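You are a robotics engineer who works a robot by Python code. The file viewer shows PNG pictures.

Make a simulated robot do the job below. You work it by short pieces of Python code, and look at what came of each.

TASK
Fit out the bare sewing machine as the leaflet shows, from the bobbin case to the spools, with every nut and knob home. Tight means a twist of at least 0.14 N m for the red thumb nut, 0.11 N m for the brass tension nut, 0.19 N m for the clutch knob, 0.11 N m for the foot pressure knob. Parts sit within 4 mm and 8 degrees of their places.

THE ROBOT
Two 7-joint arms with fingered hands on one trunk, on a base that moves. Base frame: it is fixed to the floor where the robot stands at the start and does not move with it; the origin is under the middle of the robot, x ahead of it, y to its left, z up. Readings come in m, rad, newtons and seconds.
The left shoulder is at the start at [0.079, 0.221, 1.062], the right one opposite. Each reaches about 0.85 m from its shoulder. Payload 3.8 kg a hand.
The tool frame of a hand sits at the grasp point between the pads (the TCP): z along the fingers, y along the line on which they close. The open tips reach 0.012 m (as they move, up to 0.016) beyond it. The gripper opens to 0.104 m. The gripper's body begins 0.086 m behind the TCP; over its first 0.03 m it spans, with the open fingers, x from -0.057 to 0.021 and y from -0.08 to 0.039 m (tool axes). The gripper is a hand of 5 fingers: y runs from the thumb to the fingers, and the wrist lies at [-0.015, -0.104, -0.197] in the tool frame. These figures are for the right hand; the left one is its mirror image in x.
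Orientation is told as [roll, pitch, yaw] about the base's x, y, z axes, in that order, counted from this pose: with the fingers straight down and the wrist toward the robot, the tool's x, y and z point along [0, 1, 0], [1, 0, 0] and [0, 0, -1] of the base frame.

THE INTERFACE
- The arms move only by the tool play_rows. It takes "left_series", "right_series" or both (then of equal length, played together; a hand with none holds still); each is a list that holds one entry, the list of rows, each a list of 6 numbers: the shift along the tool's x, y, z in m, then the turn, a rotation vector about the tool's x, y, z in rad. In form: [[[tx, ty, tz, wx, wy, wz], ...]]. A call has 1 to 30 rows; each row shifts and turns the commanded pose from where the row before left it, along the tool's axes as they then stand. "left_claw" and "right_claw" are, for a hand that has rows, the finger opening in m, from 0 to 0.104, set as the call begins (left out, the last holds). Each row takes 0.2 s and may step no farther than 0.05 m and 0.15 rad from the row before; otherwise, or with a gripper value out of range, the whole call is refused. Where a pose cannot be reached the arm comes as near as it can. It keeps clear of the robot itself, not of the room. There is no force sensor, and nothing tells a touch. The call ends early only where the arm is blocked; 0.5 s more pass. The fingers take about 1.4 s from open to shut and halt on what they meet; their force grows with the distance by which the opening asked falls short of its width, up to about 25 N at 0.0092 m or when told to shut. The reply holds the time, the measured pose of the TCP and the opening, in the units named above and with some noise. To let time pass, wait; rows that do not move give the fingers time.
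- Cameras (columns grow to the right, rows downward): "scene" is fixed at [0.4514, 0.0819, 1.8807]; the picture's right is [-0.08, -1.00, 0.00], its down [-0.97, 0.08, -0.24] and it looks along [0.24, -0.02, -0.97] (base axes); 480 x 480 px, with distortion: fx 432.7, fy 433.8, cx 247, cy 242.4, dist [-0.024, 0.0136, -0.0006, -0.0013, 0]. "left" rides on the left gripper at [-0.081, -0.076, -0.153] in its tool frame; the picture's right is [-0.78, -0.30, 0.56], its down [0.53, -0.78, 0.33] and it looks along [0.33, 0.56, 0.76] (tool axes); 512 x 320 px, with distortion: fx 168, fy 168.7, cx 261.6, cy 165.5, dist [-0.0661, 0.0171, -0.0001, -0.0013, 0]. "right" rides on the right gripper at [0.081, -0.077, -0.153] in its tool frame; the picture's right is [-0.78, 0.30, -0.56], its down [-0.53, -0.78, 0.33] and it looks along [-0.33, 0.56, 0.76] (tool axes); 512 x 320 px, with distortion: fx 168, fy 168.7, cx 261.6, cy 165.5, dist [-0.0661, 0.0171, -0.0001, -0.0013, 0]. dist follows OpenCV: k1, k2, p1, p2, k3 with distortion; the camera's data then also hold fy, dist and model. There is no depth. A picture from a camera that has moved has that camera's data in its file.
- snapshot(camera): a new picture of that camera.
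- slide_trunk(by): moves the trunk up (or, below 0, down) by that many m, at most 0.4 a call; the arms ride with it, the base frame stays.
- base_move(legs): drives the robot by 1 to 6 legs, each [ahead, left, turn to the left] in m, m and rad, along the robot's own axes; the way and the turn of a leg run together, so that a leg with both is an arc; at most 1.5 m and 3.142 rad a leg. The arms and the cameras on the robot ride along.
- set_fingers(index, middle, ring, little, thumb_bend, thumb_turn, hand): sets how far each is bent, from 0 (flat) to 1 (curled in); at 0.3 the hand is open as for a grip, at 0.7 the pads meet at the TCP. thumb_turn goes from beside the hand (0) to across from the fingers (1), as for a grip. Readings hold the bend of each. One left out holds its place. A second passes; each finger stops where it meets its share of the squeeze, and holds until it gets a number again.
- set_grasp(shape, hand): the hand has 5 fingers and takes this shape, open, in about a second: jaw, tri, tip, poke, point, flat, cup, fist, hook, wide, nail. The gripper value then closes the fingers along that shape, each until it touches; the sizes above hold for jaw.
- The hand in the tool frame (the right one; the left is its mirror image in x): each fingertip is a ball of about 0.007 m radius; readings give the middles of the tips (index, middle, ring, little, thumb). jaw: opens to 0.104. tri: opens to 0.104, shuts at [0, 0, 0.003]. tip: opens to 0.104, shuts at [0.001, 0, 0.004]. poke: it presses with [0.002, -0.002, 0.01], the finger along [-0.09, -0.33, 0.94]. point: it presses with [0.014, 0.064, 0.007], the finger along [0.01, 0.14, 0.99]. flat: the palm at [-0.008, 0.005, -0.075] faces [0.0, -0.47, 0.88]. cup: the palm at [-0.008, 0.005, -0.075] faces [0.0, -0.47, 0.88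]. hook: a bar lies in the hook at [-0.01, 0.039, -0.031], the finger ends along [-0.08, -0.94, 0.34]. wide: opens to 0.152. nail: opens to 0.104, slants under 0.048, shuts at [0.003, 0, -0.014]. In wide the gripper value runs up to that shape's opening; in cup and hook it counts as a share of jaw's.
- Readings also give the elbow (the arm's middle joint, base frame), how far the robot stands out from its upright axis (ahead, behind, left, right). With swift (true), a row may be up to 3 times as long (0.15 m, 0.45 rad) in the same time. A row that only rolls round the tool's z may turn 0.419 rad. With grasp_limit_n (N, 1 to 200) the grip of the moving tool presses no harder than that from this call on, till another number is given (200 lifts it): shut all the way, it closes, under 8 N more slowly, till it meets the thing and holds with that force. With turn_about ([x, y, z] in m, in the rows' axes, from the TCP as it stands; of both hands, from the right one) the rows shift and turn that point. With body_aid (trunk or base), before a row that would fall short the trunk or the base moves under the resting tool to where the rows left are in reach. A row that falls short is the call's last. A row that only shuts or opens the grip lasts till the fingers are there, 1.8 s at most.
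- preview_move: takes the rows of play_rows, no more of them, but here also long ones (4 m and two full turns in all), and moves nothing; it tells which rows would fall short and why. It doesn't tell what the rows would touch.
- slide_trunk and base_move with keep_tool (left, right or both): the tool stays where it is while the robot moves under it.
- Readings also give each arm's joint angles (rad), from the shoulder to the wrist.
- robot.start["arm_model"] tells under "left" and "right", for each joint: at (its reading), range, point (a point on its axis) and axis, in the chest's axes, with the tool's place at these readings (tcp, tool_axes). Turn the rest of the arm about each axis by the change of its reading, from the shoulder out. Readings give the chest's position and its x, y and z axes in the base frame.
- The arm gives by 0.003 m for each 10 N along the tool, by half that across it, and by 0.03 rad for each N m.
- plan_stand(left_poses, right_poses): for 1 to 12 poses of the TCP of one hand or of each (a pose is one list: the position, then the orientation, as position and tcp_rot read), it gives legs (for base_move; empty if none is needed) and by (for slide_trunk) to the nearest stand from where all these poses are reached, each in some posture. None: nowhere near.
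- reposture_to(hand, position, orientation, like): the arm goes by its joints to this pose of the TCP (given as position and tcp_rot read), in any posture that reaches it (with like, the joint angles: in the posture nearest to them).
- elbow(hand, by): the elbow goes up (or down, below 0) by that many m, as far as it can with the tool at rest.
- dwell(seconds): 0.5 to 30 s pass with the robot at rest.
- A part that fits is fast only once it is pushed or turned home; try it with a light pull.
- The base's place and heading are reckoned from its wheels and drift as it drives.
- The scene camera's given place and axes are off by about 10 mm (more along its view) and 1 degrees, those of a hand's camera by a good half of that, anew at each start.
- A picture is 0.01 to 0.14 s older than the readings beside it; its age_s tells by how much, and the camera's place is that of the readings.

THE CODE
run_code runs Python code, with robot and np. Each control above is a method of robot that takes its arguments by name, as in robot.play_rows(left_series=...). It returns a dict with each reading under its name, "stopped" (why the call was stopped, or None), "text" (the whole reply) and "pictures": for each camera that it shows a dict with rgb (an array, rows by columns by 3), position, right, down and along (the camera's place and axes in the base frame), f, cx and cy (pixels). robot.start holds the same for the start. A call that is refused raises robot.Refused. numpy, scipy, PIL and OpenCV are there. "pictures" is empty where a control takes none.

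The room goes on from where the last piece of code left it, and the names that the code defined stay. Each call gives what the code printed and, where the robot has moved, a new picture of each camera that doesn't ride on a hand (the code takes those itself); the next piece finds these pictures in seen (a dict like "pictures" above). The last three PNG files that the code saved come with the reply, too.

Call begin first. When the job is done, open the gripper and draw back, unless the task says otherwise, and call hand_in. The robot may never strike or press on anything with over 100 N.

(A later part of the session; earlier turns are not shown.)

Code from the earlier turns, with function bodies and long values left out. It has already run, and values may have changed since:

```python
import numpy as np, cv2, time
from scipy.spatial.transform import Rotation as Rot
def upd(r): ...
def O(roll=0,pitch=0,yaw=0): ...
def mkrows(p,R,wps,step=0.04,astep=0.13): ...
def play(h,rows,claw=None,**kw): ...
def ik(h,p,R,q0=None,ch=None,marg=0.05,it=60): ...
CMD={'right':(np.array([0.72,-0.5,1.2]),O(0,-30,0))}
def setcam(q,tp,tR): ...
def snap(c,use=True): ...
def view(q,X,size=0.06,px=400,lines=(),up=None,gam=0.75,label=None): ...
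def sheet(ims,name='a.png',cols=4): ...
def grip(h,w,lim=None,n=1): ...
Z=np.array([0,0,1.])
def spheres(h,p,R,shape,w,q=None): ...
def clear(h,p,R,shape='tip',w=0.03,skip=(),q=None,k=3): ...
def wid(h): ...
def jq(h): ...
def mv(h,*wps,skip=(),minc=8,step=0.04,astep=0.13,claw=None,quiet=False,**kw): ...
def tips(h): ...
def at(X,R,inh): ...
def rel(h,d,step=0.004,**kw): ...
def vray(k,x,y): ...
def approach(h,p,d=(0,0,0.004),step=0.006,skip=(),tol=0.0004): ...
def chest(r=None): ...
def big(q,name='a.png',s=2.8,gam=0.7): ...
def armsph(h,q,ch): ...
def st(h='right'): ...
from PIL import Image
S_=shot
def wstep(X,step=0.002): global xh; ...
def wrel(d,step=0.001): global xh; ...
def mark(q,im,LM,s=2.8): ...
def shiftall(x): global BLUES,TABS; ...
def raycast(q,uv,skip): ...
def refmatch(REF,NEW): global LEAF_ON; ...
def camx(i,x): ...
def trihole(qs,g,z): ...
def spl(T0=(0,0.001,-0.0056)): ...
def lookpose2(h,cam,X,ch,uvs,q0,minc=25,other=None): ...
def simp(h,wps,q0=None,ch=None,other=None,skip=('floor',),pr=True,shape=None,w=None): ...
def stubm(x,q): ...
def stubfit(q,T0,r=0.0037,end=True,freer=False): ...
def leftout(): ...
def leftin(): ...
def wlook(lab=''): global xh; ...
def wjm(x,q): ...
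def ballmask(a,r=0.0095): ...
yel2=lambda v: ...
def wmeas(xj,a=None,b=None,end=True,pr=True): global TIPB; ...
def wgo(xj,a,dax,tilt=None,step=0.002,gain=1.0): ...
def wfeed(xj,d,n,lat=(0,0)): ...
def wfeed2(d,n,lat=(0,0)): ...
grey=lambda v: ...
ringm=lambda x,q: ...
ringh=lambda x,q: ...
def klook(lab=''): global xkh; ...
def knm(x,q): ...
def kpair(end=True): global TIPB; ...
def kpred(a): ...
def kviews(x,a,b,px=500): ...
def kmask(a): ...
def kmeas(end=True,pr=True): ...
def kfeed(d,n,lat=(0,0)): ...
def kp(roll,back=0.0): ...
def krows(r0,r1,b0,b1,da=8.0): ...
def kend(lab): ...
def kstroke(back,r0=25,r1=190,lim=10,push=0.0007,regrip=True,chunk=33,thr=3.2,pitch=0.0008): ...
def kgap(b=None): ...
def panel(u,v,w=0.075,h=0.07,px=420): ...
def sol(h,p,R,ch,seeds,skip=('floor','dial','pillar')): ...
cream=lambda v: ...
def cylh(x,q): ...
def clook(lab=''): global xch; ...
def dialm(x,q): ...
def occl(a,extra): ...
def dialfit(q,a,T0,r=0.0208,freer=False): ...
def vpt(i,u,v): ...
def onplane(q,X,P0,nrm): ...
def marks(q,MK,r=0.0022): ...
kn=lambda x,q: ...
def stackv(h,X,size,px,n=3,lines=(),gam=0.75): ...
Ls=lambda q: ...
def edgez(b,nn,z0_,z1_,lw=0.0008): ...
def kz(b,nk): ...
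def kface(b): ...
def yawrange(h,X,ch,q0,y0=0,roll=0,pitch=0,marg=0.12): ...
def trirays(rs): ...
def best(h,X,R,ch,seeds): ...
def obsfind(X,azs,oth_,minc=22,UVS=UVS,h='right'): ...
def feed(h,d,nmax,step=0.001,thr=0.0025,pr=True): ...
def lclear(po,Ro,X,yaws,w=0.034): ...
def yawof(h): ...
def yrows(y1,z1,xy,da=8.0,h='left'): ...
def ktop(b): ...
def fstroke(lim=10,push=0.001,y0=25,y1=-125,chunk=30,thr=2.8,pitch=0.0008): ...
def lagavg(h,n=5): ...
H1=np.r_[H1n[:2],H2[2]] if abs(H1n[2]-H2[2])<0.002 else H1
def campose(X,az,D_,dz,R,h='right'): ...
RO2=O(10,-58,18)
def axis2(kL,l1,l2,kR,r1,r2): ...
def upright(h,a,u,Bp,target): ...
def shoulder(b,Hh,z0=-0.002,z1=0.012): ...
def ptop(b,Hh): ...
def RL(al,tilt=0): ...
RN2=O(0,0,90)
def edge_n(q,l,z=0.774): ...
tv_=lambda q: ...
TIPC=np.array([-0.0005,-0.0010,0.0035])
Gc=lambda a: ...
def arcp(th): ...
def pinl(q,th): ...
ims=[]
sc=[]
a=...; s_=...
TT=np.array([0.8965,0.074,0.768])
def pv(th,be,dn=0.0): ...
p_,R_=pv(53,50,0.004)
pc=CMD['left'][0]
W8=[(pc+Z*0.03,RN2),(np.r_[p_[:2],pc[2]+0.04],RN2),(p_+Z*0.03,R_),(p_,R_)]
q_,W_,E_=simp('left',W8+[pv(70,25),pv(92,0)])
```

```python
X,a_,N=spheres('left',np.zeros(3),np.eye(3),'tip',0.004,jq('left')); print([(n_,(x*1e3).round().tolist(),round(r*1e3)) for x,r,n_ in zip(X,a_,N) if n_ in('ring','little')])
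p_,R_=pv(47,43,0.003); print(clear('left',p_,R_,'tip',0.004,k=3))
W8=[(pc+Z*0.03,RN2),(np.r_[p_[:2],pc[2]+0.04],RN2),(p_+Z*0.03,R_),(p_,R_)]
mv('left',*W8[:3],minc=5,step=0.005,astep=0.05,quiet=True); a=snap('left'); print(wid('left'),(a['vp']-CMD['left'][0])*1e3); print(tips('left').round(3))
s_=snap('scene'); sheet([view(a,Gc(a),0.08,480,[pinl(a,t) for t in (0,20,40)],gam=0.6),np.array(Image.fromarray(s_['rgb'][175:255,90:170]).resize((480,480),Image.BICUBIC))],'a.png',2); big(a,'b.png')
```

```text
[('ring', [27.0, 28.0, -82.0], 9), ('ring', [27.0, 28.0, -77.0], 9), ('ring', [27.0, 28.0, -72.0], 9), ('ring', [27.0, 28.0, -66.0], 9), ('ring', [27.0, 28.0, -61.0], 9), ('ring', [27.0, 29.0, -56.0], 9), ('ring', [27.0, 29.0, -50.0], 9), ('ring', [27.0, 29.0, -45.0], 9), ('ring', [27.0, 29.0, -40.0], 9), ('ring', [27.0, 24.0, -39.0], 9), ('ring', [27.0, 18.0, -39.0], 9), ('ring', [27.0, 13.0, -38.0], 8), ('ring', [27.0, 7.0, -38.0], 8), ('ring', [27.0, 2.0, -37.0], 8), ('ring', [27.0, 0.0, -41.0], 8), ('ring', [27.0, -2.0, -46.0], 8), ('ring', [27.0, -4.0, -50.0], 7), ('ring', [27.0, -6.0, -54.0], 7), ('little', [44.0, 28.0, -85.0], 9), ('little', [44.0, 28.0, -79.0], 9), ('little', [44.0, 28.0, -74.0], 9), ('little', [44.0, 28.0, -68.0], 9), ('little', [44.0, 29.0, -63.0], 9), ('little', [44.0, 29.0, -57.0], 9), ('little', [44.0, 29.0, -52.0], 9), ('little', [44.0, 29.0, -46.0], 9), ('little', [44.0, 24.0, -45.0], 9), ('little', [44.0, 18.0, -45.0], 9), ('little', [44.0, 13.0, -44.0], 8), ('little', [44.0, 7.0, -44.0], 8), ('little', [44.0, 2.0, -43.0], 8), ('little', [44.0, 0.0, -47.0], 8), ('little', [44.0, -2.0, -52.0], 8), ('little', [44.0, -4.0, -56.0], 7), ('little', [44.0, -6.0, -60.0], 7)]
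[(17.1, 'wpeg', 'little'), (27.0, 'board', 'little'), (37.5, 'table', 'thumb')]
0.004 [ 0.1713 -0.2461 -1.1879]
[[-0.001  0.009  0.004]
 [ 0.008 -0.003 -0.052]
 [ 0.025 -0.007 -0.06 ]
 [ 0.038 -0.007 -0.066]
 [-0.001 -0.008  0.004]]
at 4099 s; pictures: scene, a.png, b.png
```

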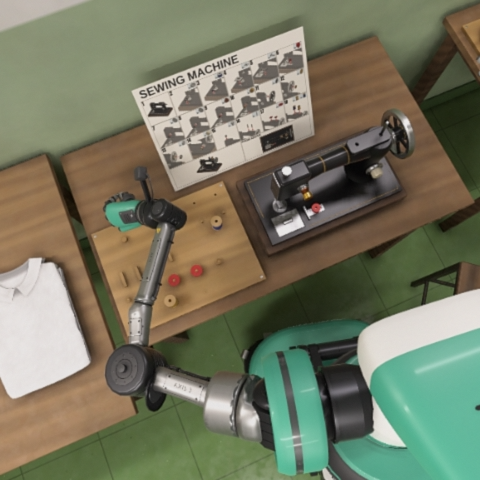

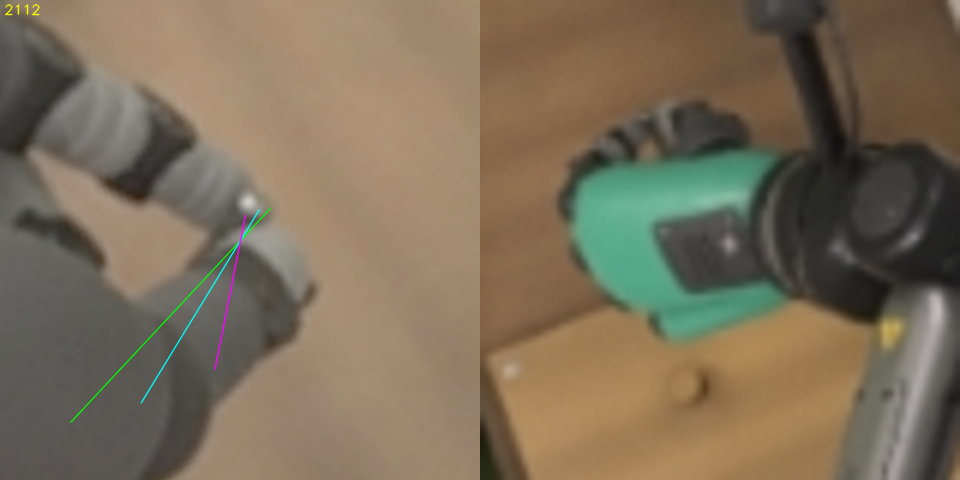

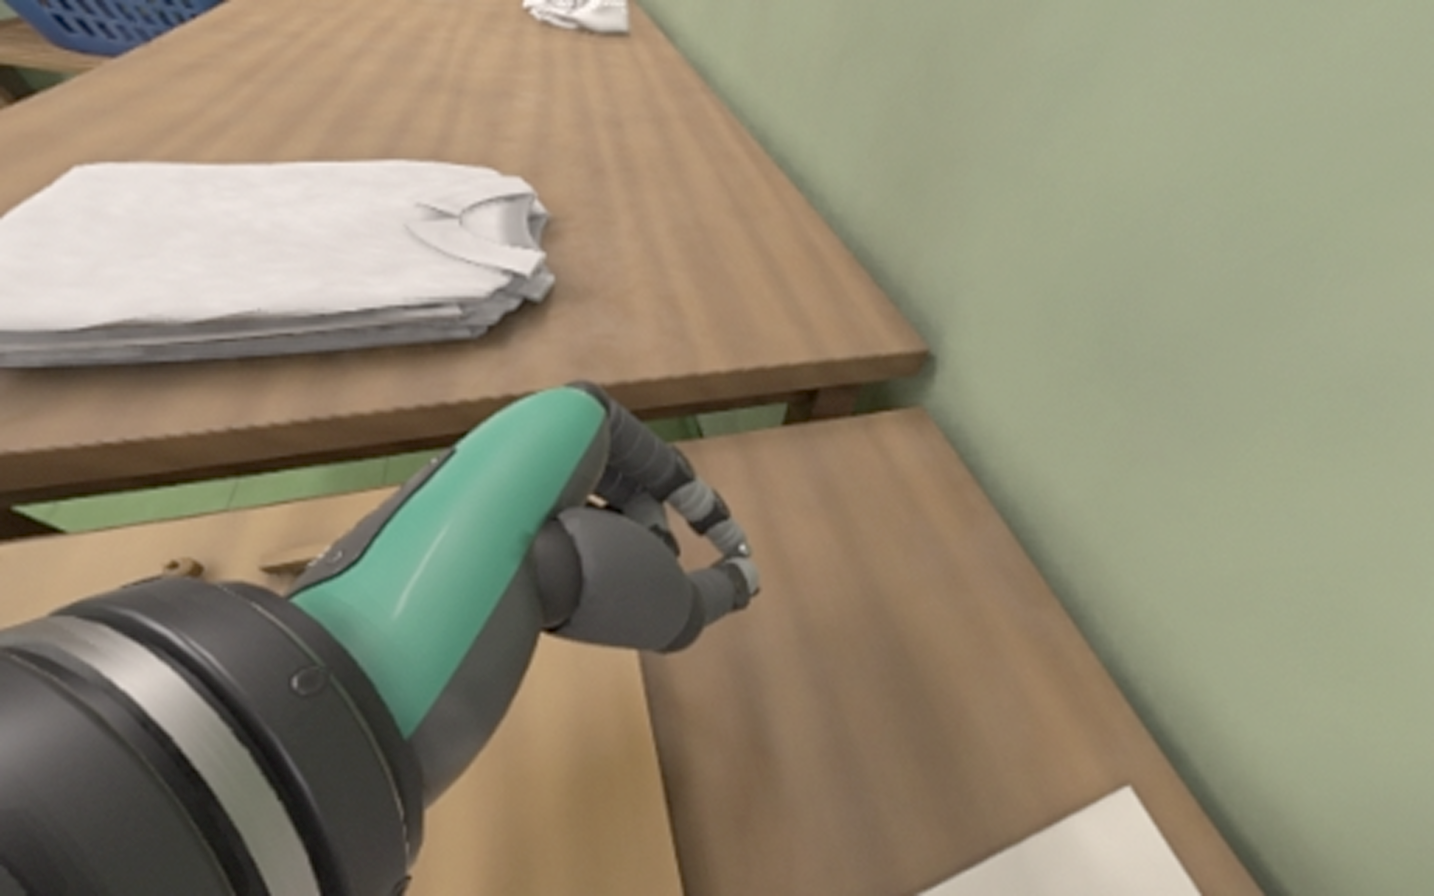

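```python
a=approach('left',p_,d=(0,0,0.004),step=0.004); off=a['vp']-CMD['left'][0]; ims=[]
seq=[(47+(92-47)*s,43*(1-s),0.003*(1-min(1,s*4))-0.0012*s) for s in np.linspace(0,1,37)]
for k in range(3):
    wps=[(pv(*x)[0]-off,pv(*x)[1]) for x in seq[1+12*k:13+12*k]]; play('left',mkrows(*CMD['left'],wps,0.04)); CMD['left']=wps[-1]
    a=snap('left'); print(k,wid('left'),tips('left')[[0,4]].round(4).tolist(),((a['vp']-CMD['left'][0]-off)*1e3).round(1)); ims.append(view(a,Gc(a),0.10,500,[[Gc(a),TT]],gam=0.6))
    if tips('left')[0,1]-tips('left')[4,1]<0.0152: break
sheet(ims,'a.png',len(ims))
```

```text
settle err mm [-0.06  0.08 -0.1 ] nm 0 it 1
0 0.004 [[-0.0007, 0.0093, 0.0041], [-0.0009, -0.0085, 0.0036]] [ 0.   0.5 -0.4]
1 0.004 [[-0.0007, 0.0093, 0.0041], [-0.0009, -0.0085, 0.0036]] [0.1 0.4 0.2]
2 0.004 [[-0.0007, 0.0093, 0.0041], [-0.0009, -0.0085, 0.0036]] [ 0.1  0.2 -0.3]
at 4110 s; pictures: scene, a.png
```

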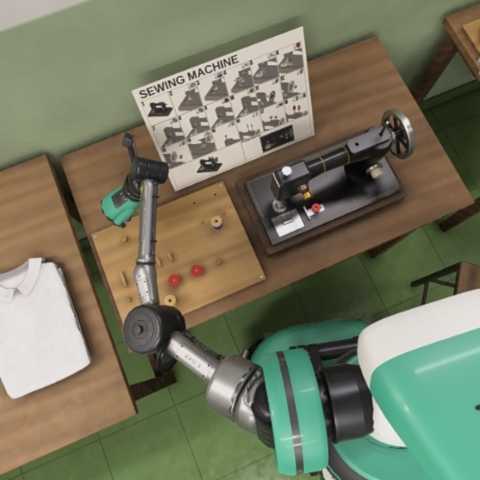

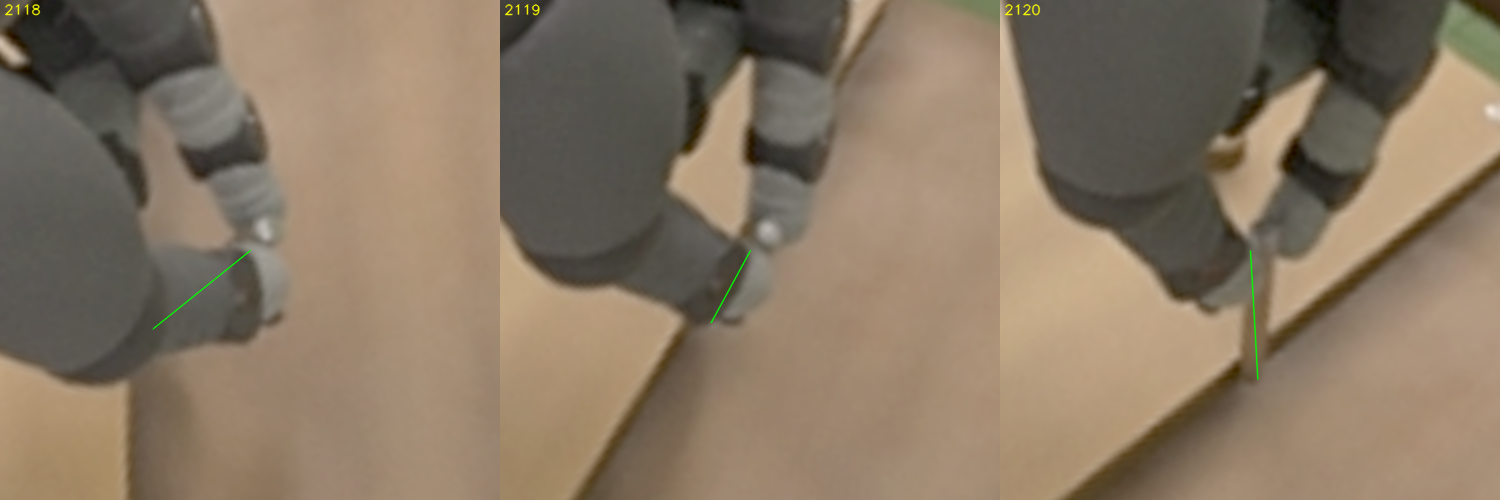

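```python
rel('left',np.array([0.004,0,0]),step=0.001); grip('left',0.0,5,3); rel('left',Z*0.02,step=0.003); a=snap('left'); print(wid('left'),tips('left')[[0,4]].round(4).tolist()); ims=[view(a,Gc(a)-Z*0.02,0.07,500,[[Gc(a),Gc(a)-Z*0.051]],gam=0.6)]
RP=O(0,0,-75)
W9=[(np.array([0.86,0.05,0.90]),O(0,0,50)),(np.array([0.82,-0.08,1.03]),O(0,0,-15)),(np.array([0.79,-0.22,1.10]),O(0,0,-45)),(np.array([0.765,-0.42,1.10]),RP),(H1+Z*0.075,RP)]
q_,W_,E_=simp('left',W9); assert E_<1e-3 and W_[0]>15
mv('left',*W9,minc=15,step=0.012,astep=0.06); a=snap('left'); print(a['nm'],wid('left')); st('left')
ims.append(view(a,Gc(a)-Z*0.02,0.07,500,[[Gc(a),Gc(a)-Z*0.051]],gam=0.6)); sheet(ims,'a.png',2)
ch=chest(); ql,_=ik('left',H1+Z*0.045,RP,jq('left'),ch); oth_=armsph('left',ql,ch)[:2]
for az,D_,dz,R in ((230,0.14,0.055,RO2),(230,0.16,0.065,RO2),(232,0.16,0.07,O(0,-55,15)),(232,0.16,0.07,O(-15,-50,25)),(230,0.16,0.06,O(10,-60,0))):
    p=campose(H1,az,D_,dz,R); qr,e=ik('right',p,R,jq('right'),ch); Y,b_,M=spheres('right',p,R,'tri',0.02,qr); c_=setcam(dict(cam='right'),p,R); v=H1+Z*0.02-c_['position']
    print(p.round(3),clear('right',p,R,'tri',0.02,k=1)[0],'oth',round(float((np.linalg.norm(Y[:,None]-oth_[0][None],axis=2)-b_[:,None]-oth_[1][None]).min())*1e3),'uv',round(261+168*(v@c_['right'])/(v@c_['along'])),round(165+168*(v@c_['down'])/(v@c_['along'])),qr.round(2),round(e,4))
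```

```text
0.0025 [[-0.0007, 0.0093, 0.0041], [-0.0009, -0.0085, 0.0036]]
[0.86 0.05 0.9 ] [ 0.  0. 50.] e 0.0000 dq 0.08 [ 1.06  1.25 -0.75  1.75  0.74 -1.69  1.44] elb [0.51 0.16 1.05] (59, 'leaf') chest 240 other 999
[ 0.82 -0.08  1.03] [  0.   0. -15.] e 0.0000 dq 0.07 [ 1.24  1.27 -0.59  1.92  1.25 -1.51  0.51] elb [0.51 0.16 1.07] (122, 'wpeg') chest 247 other 999
[ 0.79 -0.22  1.1 ] [  0.   0. -45.] e 0.0000 dq 0.05 [ 1.52  0.86 -0.65  1.78  1.35 -1.7   0.24] elb [0.59 0.07 1.07] (103, 'footM') chest 206 other 999
[ 0.765 -0.42   1.1  ] [  0.   0. -75.] e 0.0000 dq 0.06 [ 1.68  0.33 -0.82  1.4   1.37 -1.61 -0.07] elb [ 0.63 -0.08  1.1 ] (83, 'footM') chest 156 other 999
[ 0.761 -0.471  1.067] [  0.   0. -75.] e 0.0000 dq 0.03 [ 1.65  0.23 -0.89  1.33  1.31 -1.52 -0.06] elb [ 0.63 -0.11  1.09] (36, 'pinM2') chest 142 other 999
mv left (37.9, 'pinM2', 'index') (187.2, 'index', 'index')
47 0.0041
[ 0.762 -0.471  1.064] [  0.    0.  -74.7] [ 1.65  0.23 -0.89  1.34  1.3  -1.52 -0.05] elb [ 0.63 -0.11  1.08] [(36, 'pinM2', 'index'), (61, 'top', 'index')] 1.1077
[ 0.859 -0.573  1.025] (11.4, 'wheelM', 'thumb') oth 68 uv 90 152 [ 1.33  0.91 -1.16  1.56  0.    0.14  1.41] 0.0001
[ 0.847 -0.588  1.035] (18.3, 'wheelM', 'thumb') oth 77 uv 85 157 [ 1.36  0.98 -1.18  1.59  0.02  0.16  1.43] 0.0
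[ 0.847 -0.631  1.037] (43.6, 'wheelM', 'thumb') oth 110 uv -3 110 [ 1.47  1.06 -1.29  1.68 -0.17 -0.06  1.6 ] 0.0001
[ 0.846 -0.642  1.04 ] (54.2, 'wheelM', 'thumb') oth 110 uv -3 54 [ 1.87  1.08 -1.74  1.7  -0.37 -0.13  1.82] 0.0
[ 0.84  -0.647  1.036] (48.0, 'wheelM', 'thumb') oth 112 uv -66 117 [ 1.02  0.98 -0.79  1.75 -0.05 -0.17  1.32] 0.0001
at 4129 s; pictures: scene, a.png
```

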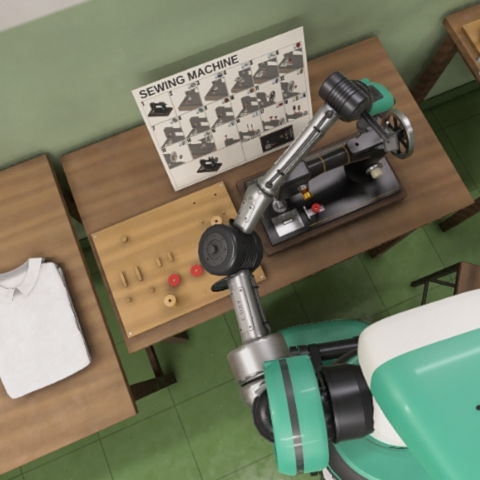

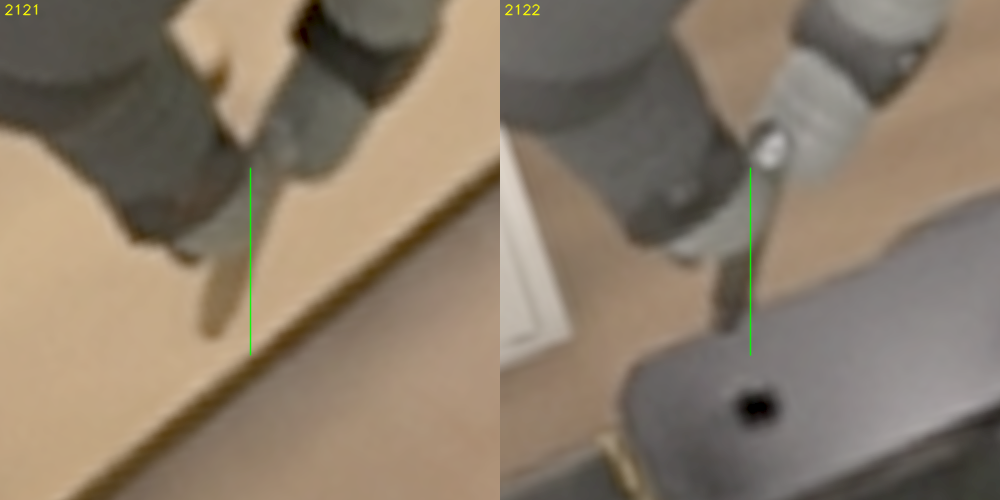

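```python
PO4=campose(H1,230,0.155,0.075,RO2); print(PO4,clear('right',PO4,RO2,'tri',0.02,k=1)[0])
W10=[(PO4+np.array([-0.01,-0.04,0.06]),RO2),(PO4,RO2)]
q_,W_,E_=simp('right',W10,other=oth_); assert E_<1e-3 and W_[0]>18
mv('right',*W10,minc=18); a=snap('left'); b=snap('right'); print(a['nm'],b['nm'])
sheet([view(q,H1+Z*0.038,0.09,720,[H1],gam=0.7) for q in (a,b)],'a.png',2)
```

```text
[ 0.8498 -0.5846  1.0451] (26.8, 'wheelM', 'thumb')
[ 0.84  -0.625  1.105] [ 10. -58.  18.] e 0.0000 dq 0.04 [ 1.62  1.05 -1.32  1.55 -0.16  0.24  1.78] elb [ 0.32 -0.78  1.08] (93, 'wheelM') chest 254 other 112
[ 0.85  -0.585  1.045] [ 10. -58.  18.] e 0.0000 dq 0.06 [ 1.37  0.96 -1.16  1.59 -0.15  0.15  1.6 ] elb [ 0.34 -0.77  1.04] (30, 'wheelM') chest 242 other 76
mv right (26.8, 'wheelM', 'thumb') (83.2, 'index', 'little')
47 75
at 4131 s; pictures: scene, a.png
```

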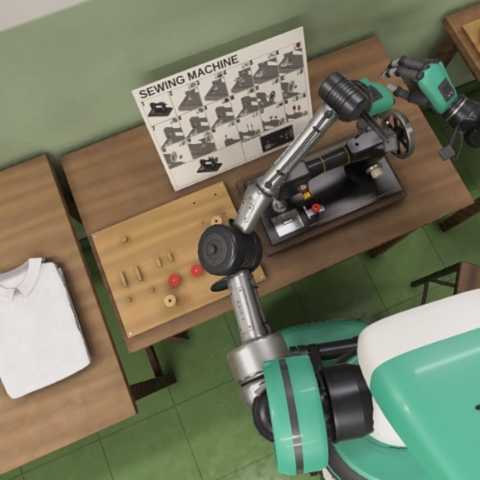

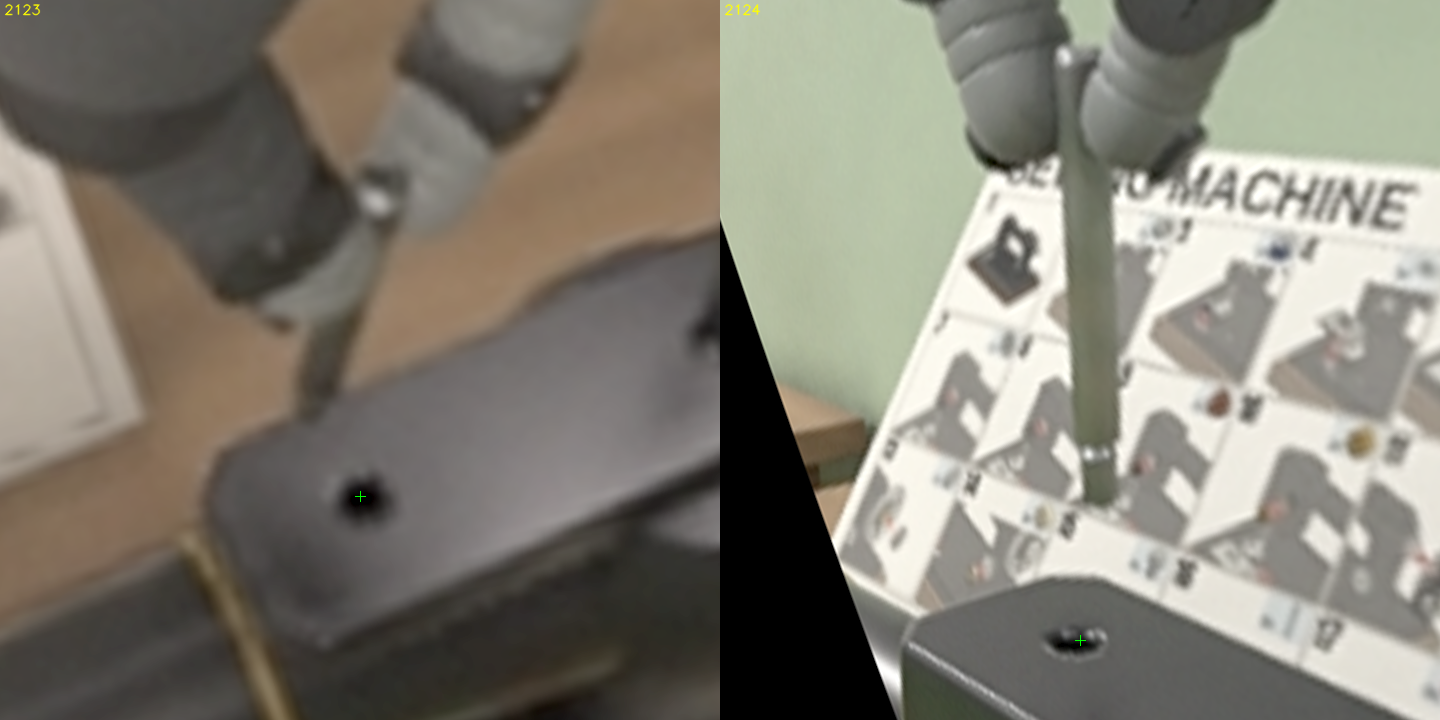

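```python
Hn,rr=trirays([vray(-2,362,499),vray(-1,355,640)]); print(Hn,rr,H1); H1=Hn.copy()
u,Tp,Bp=axis2(-2,(381,190),(312,412),-1,(361,52),(379,503)); print(u,np.degrees(np.arccos(u[2])),Tp,Bp,np.linalg.norm(Tp-Bp))
BIN=a['vR'].T@(Bp-a['vp']); print('BIN',BIN)
p1,R1=upright('left',a,u,Bp,H1+Z*0.010); mv('left',(p1,R1),minc=12,step=0.003,astep=0.025,quiet=True)
a=snap('left'); Bq=a['vp']+a['vR']@BIN; rel('left',H1+Z*0.003-Bq,step=0.001); upd(robot.dwell(seconds=1.0)); a=snap('left'); b=snap('right'); Bq=a['vp']+a['vR']@BIN; print((Bq-H1)*1e3)
sheet([view(q,H1+Z*0.03,0.08,640,[H1,[H1,H1+Z*0.065]],gam=0.7) for q in (a,b)],'a.png',2)
sheet([view(q,H1+Z*0.005,0.025,500,gam=0.6) for q in (a,b)],'b.png',2)
```

```text
[ 0.7606 -0.4709  0.9924] [0.04, 0.04] [ 0.7613 -0.4709  0.9922]
[-0.1391 -0.0987  0.9854] 9.81876016488715 [ 0.7598 -0.4729  1.0677] [ 0.7681 -0.467   1.0086] 0.05991912344848026
BIN [ 0.0068 -0.0018  0.0565]
[-0.2287 -0.2072  2.7121]
at 4136 s; pictures: scene, a.png, b.png
```

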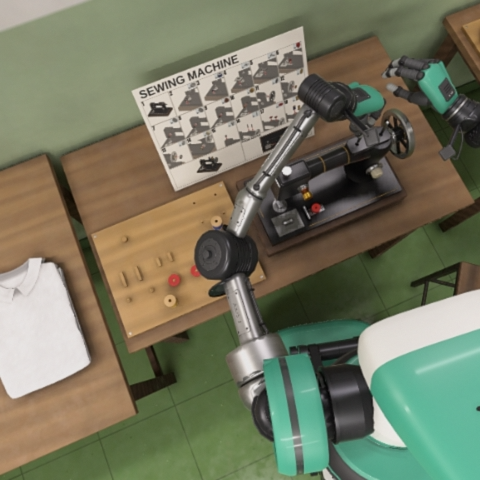

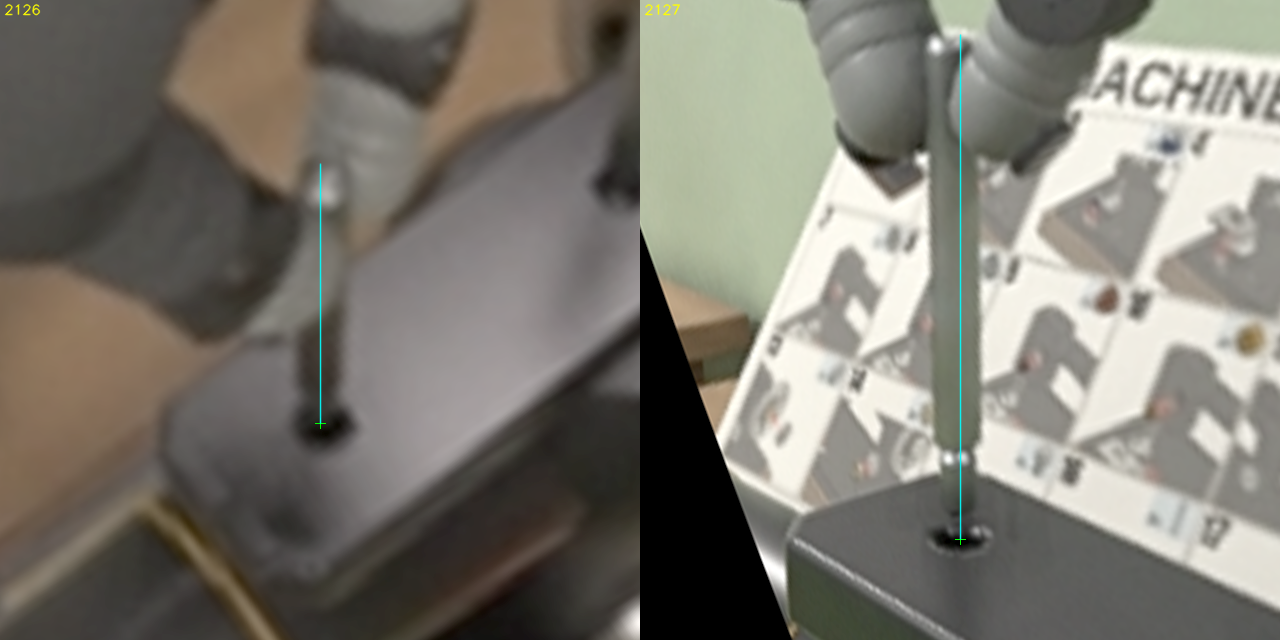

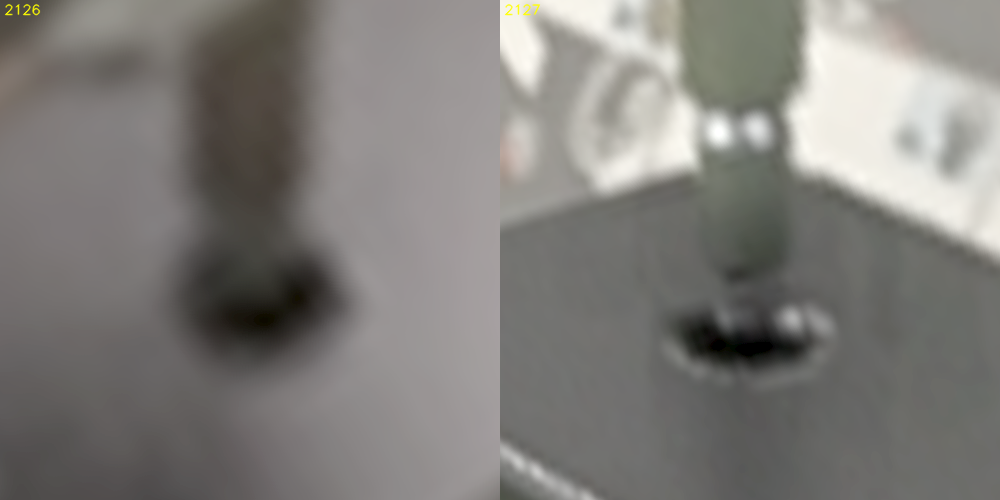

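```python
P0=a['vp'].copy(); off0=a['vp']-CMD['left'][0]; print(off0*1e3)
rel('left',np.array([-0.0003,-0.0007,-0.001]),step=0.0004); upd(robot.dwell(seconds=0.8)); a=snap('left'); b=snap('right'); print(((a['vp']-P0)*1e3).round(1)); ims=[view(q,H1+Z*0.005,0.025,400,gam=0.6) for q in (a,b)]
rel('left',-Z*0.004,step=0.0005); a=snap('left'); b=snap('right'); print(((a['vp']-P0)*1e3).round(1),((a['vp']-CMD['left'][0])*1e3).round(1),shoulder(b,H1)); ims+=[view(q,H1+Z*0.005,0.025,400,gam=0.6) for q in (a,b)]
sheet(ims,'a.png',4)
```

```text
[ 0.4654  0.0473 -2.3781]
[-1.  -0.5 -0.2]
[-0.3 -1.  -3.9] [ 0.4 -0.2 -1.3] (11.24, 68)
at 4139 s; pictures: scene, a.png
```

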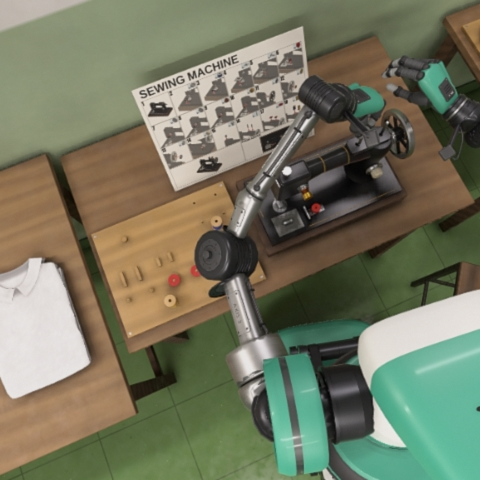

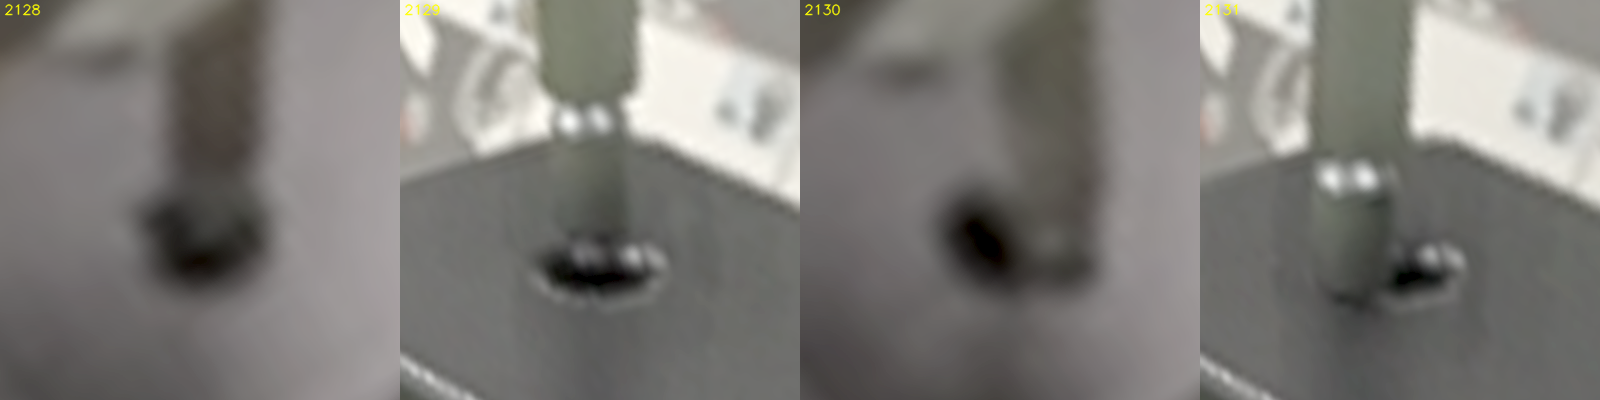

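```python
ims=[]; im2=[]
for i in range(4):
    rel('left',Z*0.0008,step=0.0004); upd(robot.dwell(seconds=1.0)); a=snap('left'); b=snap('right'); print(((a['vp']-P0)*1e3).round(1),((a['vp']-CMD['left'][0])*1e3).round(1))
    ims.append(view(b,H1+Z*0.005,0.025,400,gam=0.6)); im2.append(view(a,H1+Z*0.005,0.025,400,gam=0.6))
    if (a['vp']-P0)[2]>-0.0026: break
sheet(ims+im2,'a.png',len(ims))
```

```text
[-0.2 -0.9 -3.8] [ 0.6 -0.2 -1.9]
[-0.7 -0.9 -3.2] [ 0.1 -0.2 -2.1]
[-0.5 -0.9 -2.1] [ 0.2 -0.2 -1.9]
at 4144 s; pictures: scene, a.png
```

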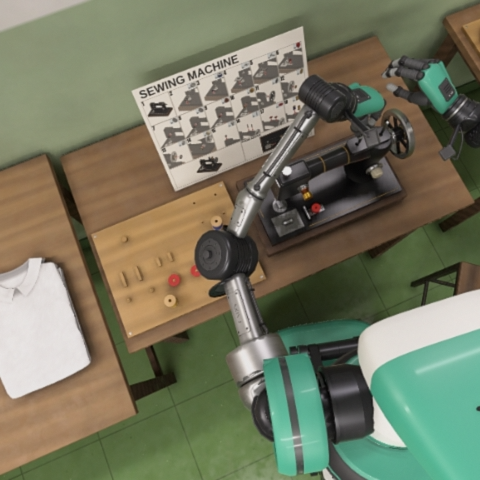

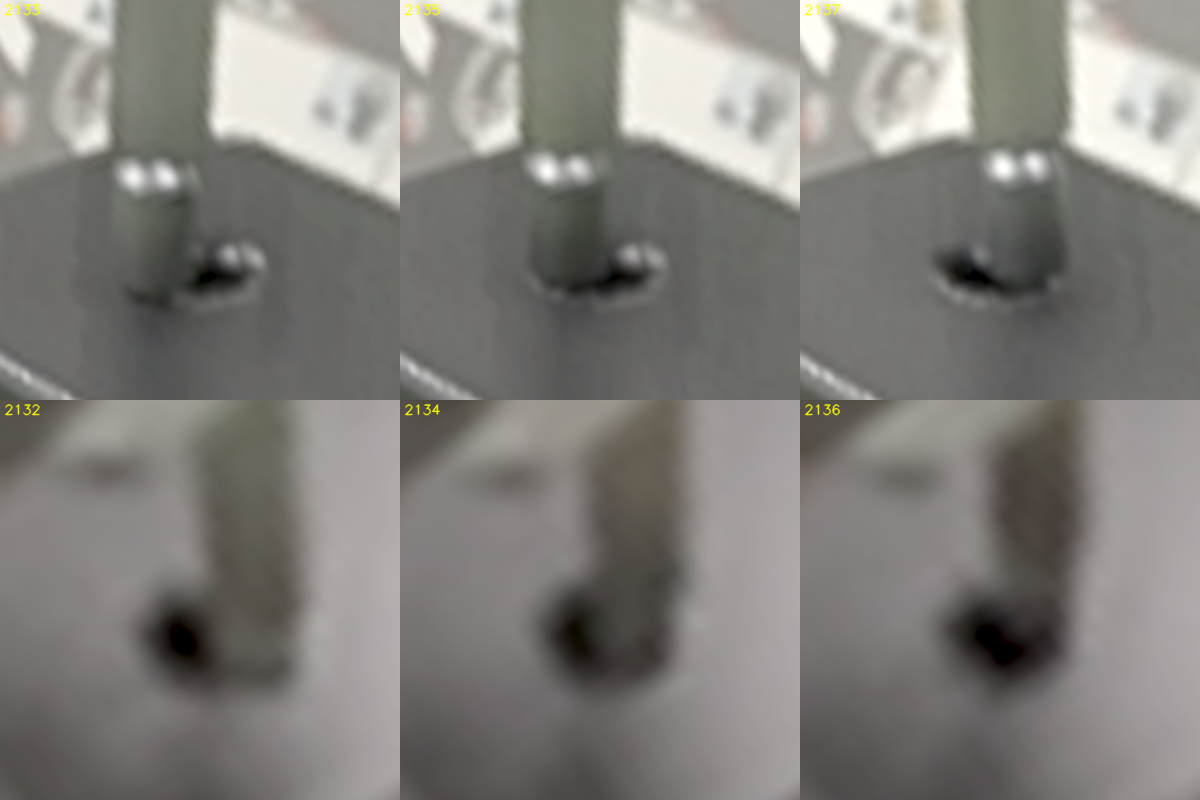

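```python
ims=[]; im2=[]
for i in range(5):
    upd(robot.dwell(seconds=0.5+0.13*i)); a=snap('left'); b=snap('right')
    ims.append(view(b,H1+Z*0.005,0.025,320,gam=0.6)); im2.append(view(a,H1+Z*0.005,0.025,320,gam=0.6))
print(((a['vp']-P0)*1e3).round(1),wid('left'),tips('left')[[0,4]].round(4).tolist())
sheet(ims+im2,'a.png',5); sheet([view(q,H1+Z*0.03,0.08,500,[H1,[H1,H1+Z*0.065]],gam=0.7) for q in (a,b)],'b.png',2)
```

```text
[-0.5 -0.9 -2.1] 0.0051 [[-0.0001, 0.0096, 0.0041], [-0.0003, -0.0081, 0.0035]]
at 4148 s; pictures: scene, a.png, b.png
```

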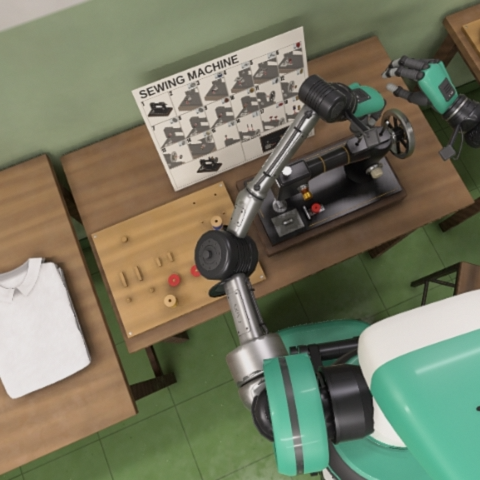

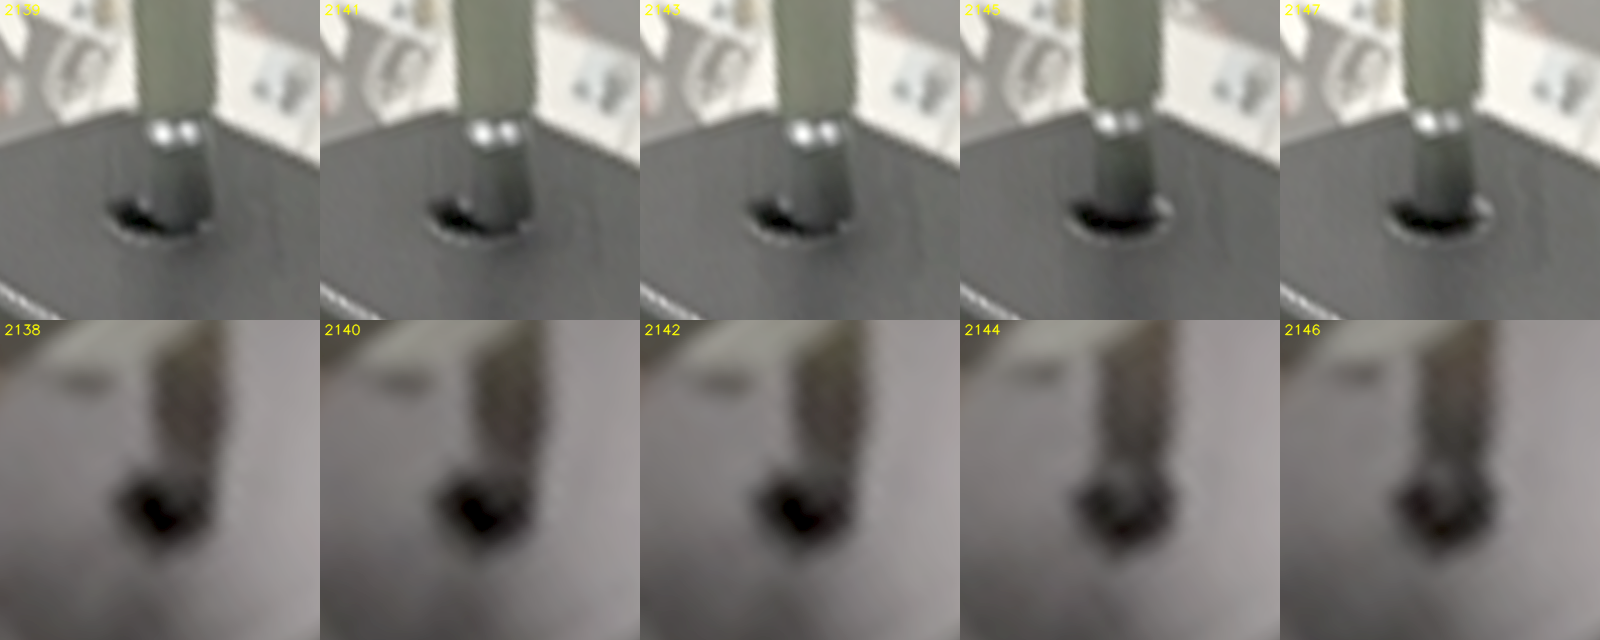

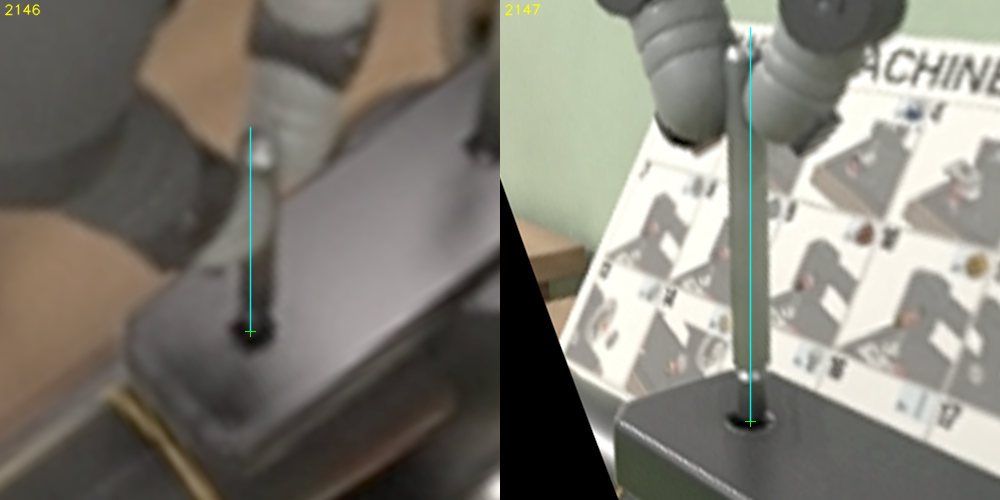

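```python
rel('left',np.array([0.0003,0.0003,-0.003]),step=0.0016); a=snap('left'); b=snap('right'); print(((a['vp']-P0)*1e3).round(1),((a['vp']-CMD['left'][0])*1e3).round(1),shoulder(b,H1,-0.001,0.009))
sheet([view(q,H1+Z*0.005,0.025,400,gam=0.6) for q in (a,b)],'a.png',2)
```

```text
[-0.5  0.1 -4.8] [-0.   0.6 -1.6] (7.7, 116)
at 4149 s; pictures: scene, a.png
```

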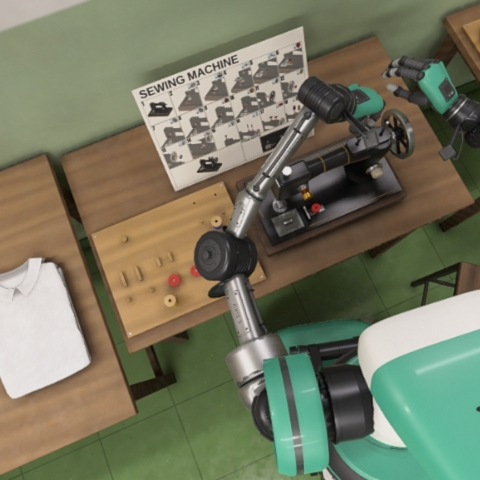

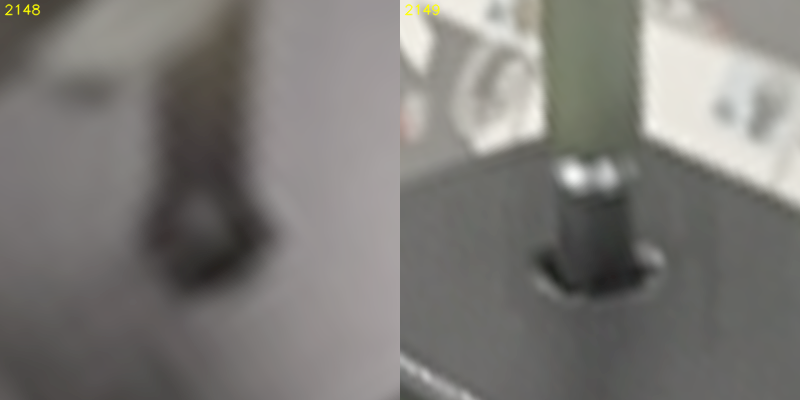

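```python
def pushpin(Hh,n,lagmax,slipmax,smin,lat=np.zeros(3),step=0.0006):
    global a,b
    a=snap('left'); b=snap('right'); s0=shoulder(b,Hh,-0.001,0.009)[0]; zh=a['vp'][2]
    for i in range(n):
        rel('left',-Z*step+(lat/2 if i<2 else 0),step=0.0012); a=snap('left'); b=snap('right'); s=shoulder(b,Hh,-0.001,min(0.009,s0*1e-3+0.001)); off=(a['vp']-CMD['left'][0])*1e3
        slip=(zh-a['vp'][2])*1e3-(s0-s[0]); print(i,((a['vp']-P0)*1e3).round(1),off.round(1),s,'slip %.1f'%slip,round(wid('left')*1e3,1))
        if slip>slipmax or off[2]>lagmax or s[0]<smin: break
    return s[0],slip
s,sl=pushpin(H1,8,0.2,1.0,5.3,np.array([0.0008,0.0003,0]))
ims=[view(b,H1+Z*0.03,0.08,500,[H1,[H1,H1+Z*0.065]],gam=0.7)]
if s<6.2:
    grip('left',0.0,9,2); print(tips('left')[[0,4]].round(4).tolist()); s,sl=pushpin(H1,14,3.2,1.6,2.2)
sheet(ims+[view(q,H1+Z*0.03,0.08,500,[H1,[H1,H1+Z*0.065]],gam=0.7) for q in (b,a)],'a.png',3)
```

```text
0 [ 0.5 -0.5 -5.3] [ 0.6 -0.2 -1.5] (7.27, 120) slip 0.1 5.5
1 [ 0.7 -0.6 -5.4] [ 0.4 -0.5 -1. ] (7.23, 131) slip 0.2 5.4
2 [-0.4 -0.4 -5.6] [-0.7 -0.2 -0.5] (6.9, 115) slip 0.0 5.4
3 [ 0.1  0.5 -5.9] [-0.2  0.6 -0.3] (6.86, 108) slip 0.3 5.5
4 [-0.3 -0.1 -6.4] [-0.6  0.  -0.2] (6.43, 109) slip 0.4 5.6
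5 [ 0.2 -0.3 -6.9] [-0.2 -0.1 -0.1] (6.29, 113) slip 0.8 5.6
6 [ 0.3 -0.3 -7.1] [ 0.  -0.2  0.4] (6.3, 104) slip 0.9 5.6
at 4152 s; pictures: scene, a.png
```

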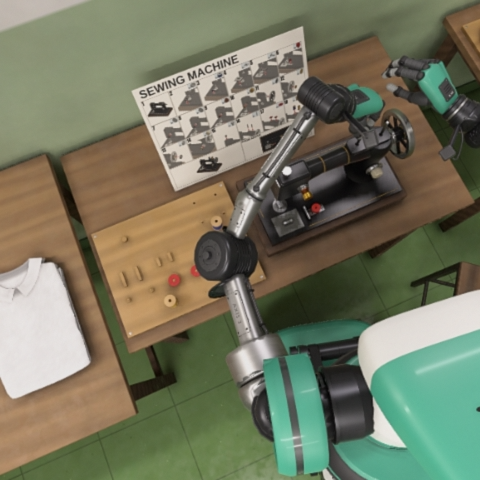

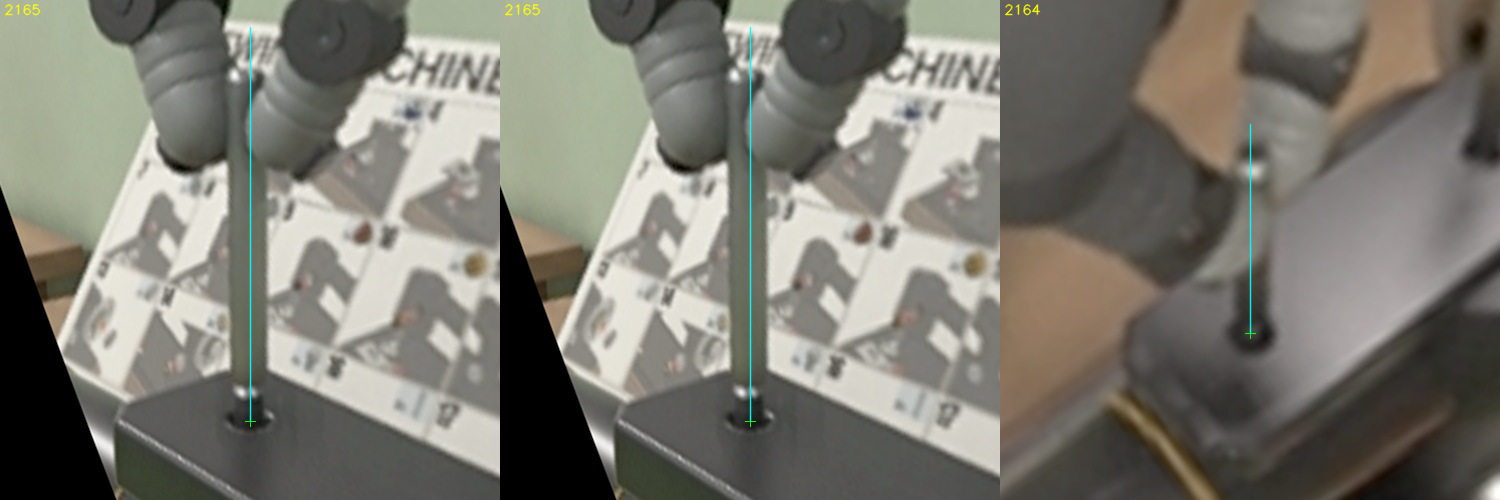

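```python
grip('left',0.0,9,2); print(tips('left')[[0,4]].round(4).tolist()); s,sl=pushpin(H1,14,3.0,1.6,2.4)
print(tips('left')[[0,4]].round(4).tolist())
sheet([view(q,H1+Z*0.03,0.08,500,[H1,[H1,H1+Z*0.065]],gam=0.7) for q in (b,a)]+[view(b,H1+Z*0.005,0.025,500,gam=0.6)],'a.png',3)
```

```text
[[-0.0001, 0.0096, 0.0041], [-0.0005, -0.0069, 0.0026]]
0 [ 0.  -0.8 -7.4] [-0.3 -0.6  0.6] (5.64, 142) slip -0.2 3.8
1 [ 0.  -0.7 -7.7] [-0.3 -0.5  1. ] (5.49, 122) slip -0.1 3.8
2 [-0.3 -0.2 -8. ] [-0.7 -0.1  1.2] (5.01, 122) slip -0.2 3.8
3 [ 0.1 -0.6 -8.6] [-0.3 -0.5  1.2] (4.64, 127) slip -0.0 3.8
4 [ 0.1 -0.7 -8.7] [-0.2 -0.5  1.7] (4.59, 111) slip 0.0 3.8
5 [ 0.2 -0.6 -9.2] [-0.2 -0.5  1.8] (4.33, 138) slip 0.3 3.8
6 [ 0.1 -0.6 -8.8] [-0.2 -0.4  2.8] (4.32, 137) slip -0.1 3.8
7 [-0.6 -0.9 -9.5] [-1.  -0.7  2.7] (3.98, 115) slip 0.2 4.0
8 [-0.6 -0.8 -9.5] [-1.  -0.7  3.3] (3.96, 104) slip 0.2 4.0
[[-0.0001, 0.0096, 0.0041], [-0.0013, -0.0073, 0.0015]]
at 4157 s; pictures: scene, a.png
```

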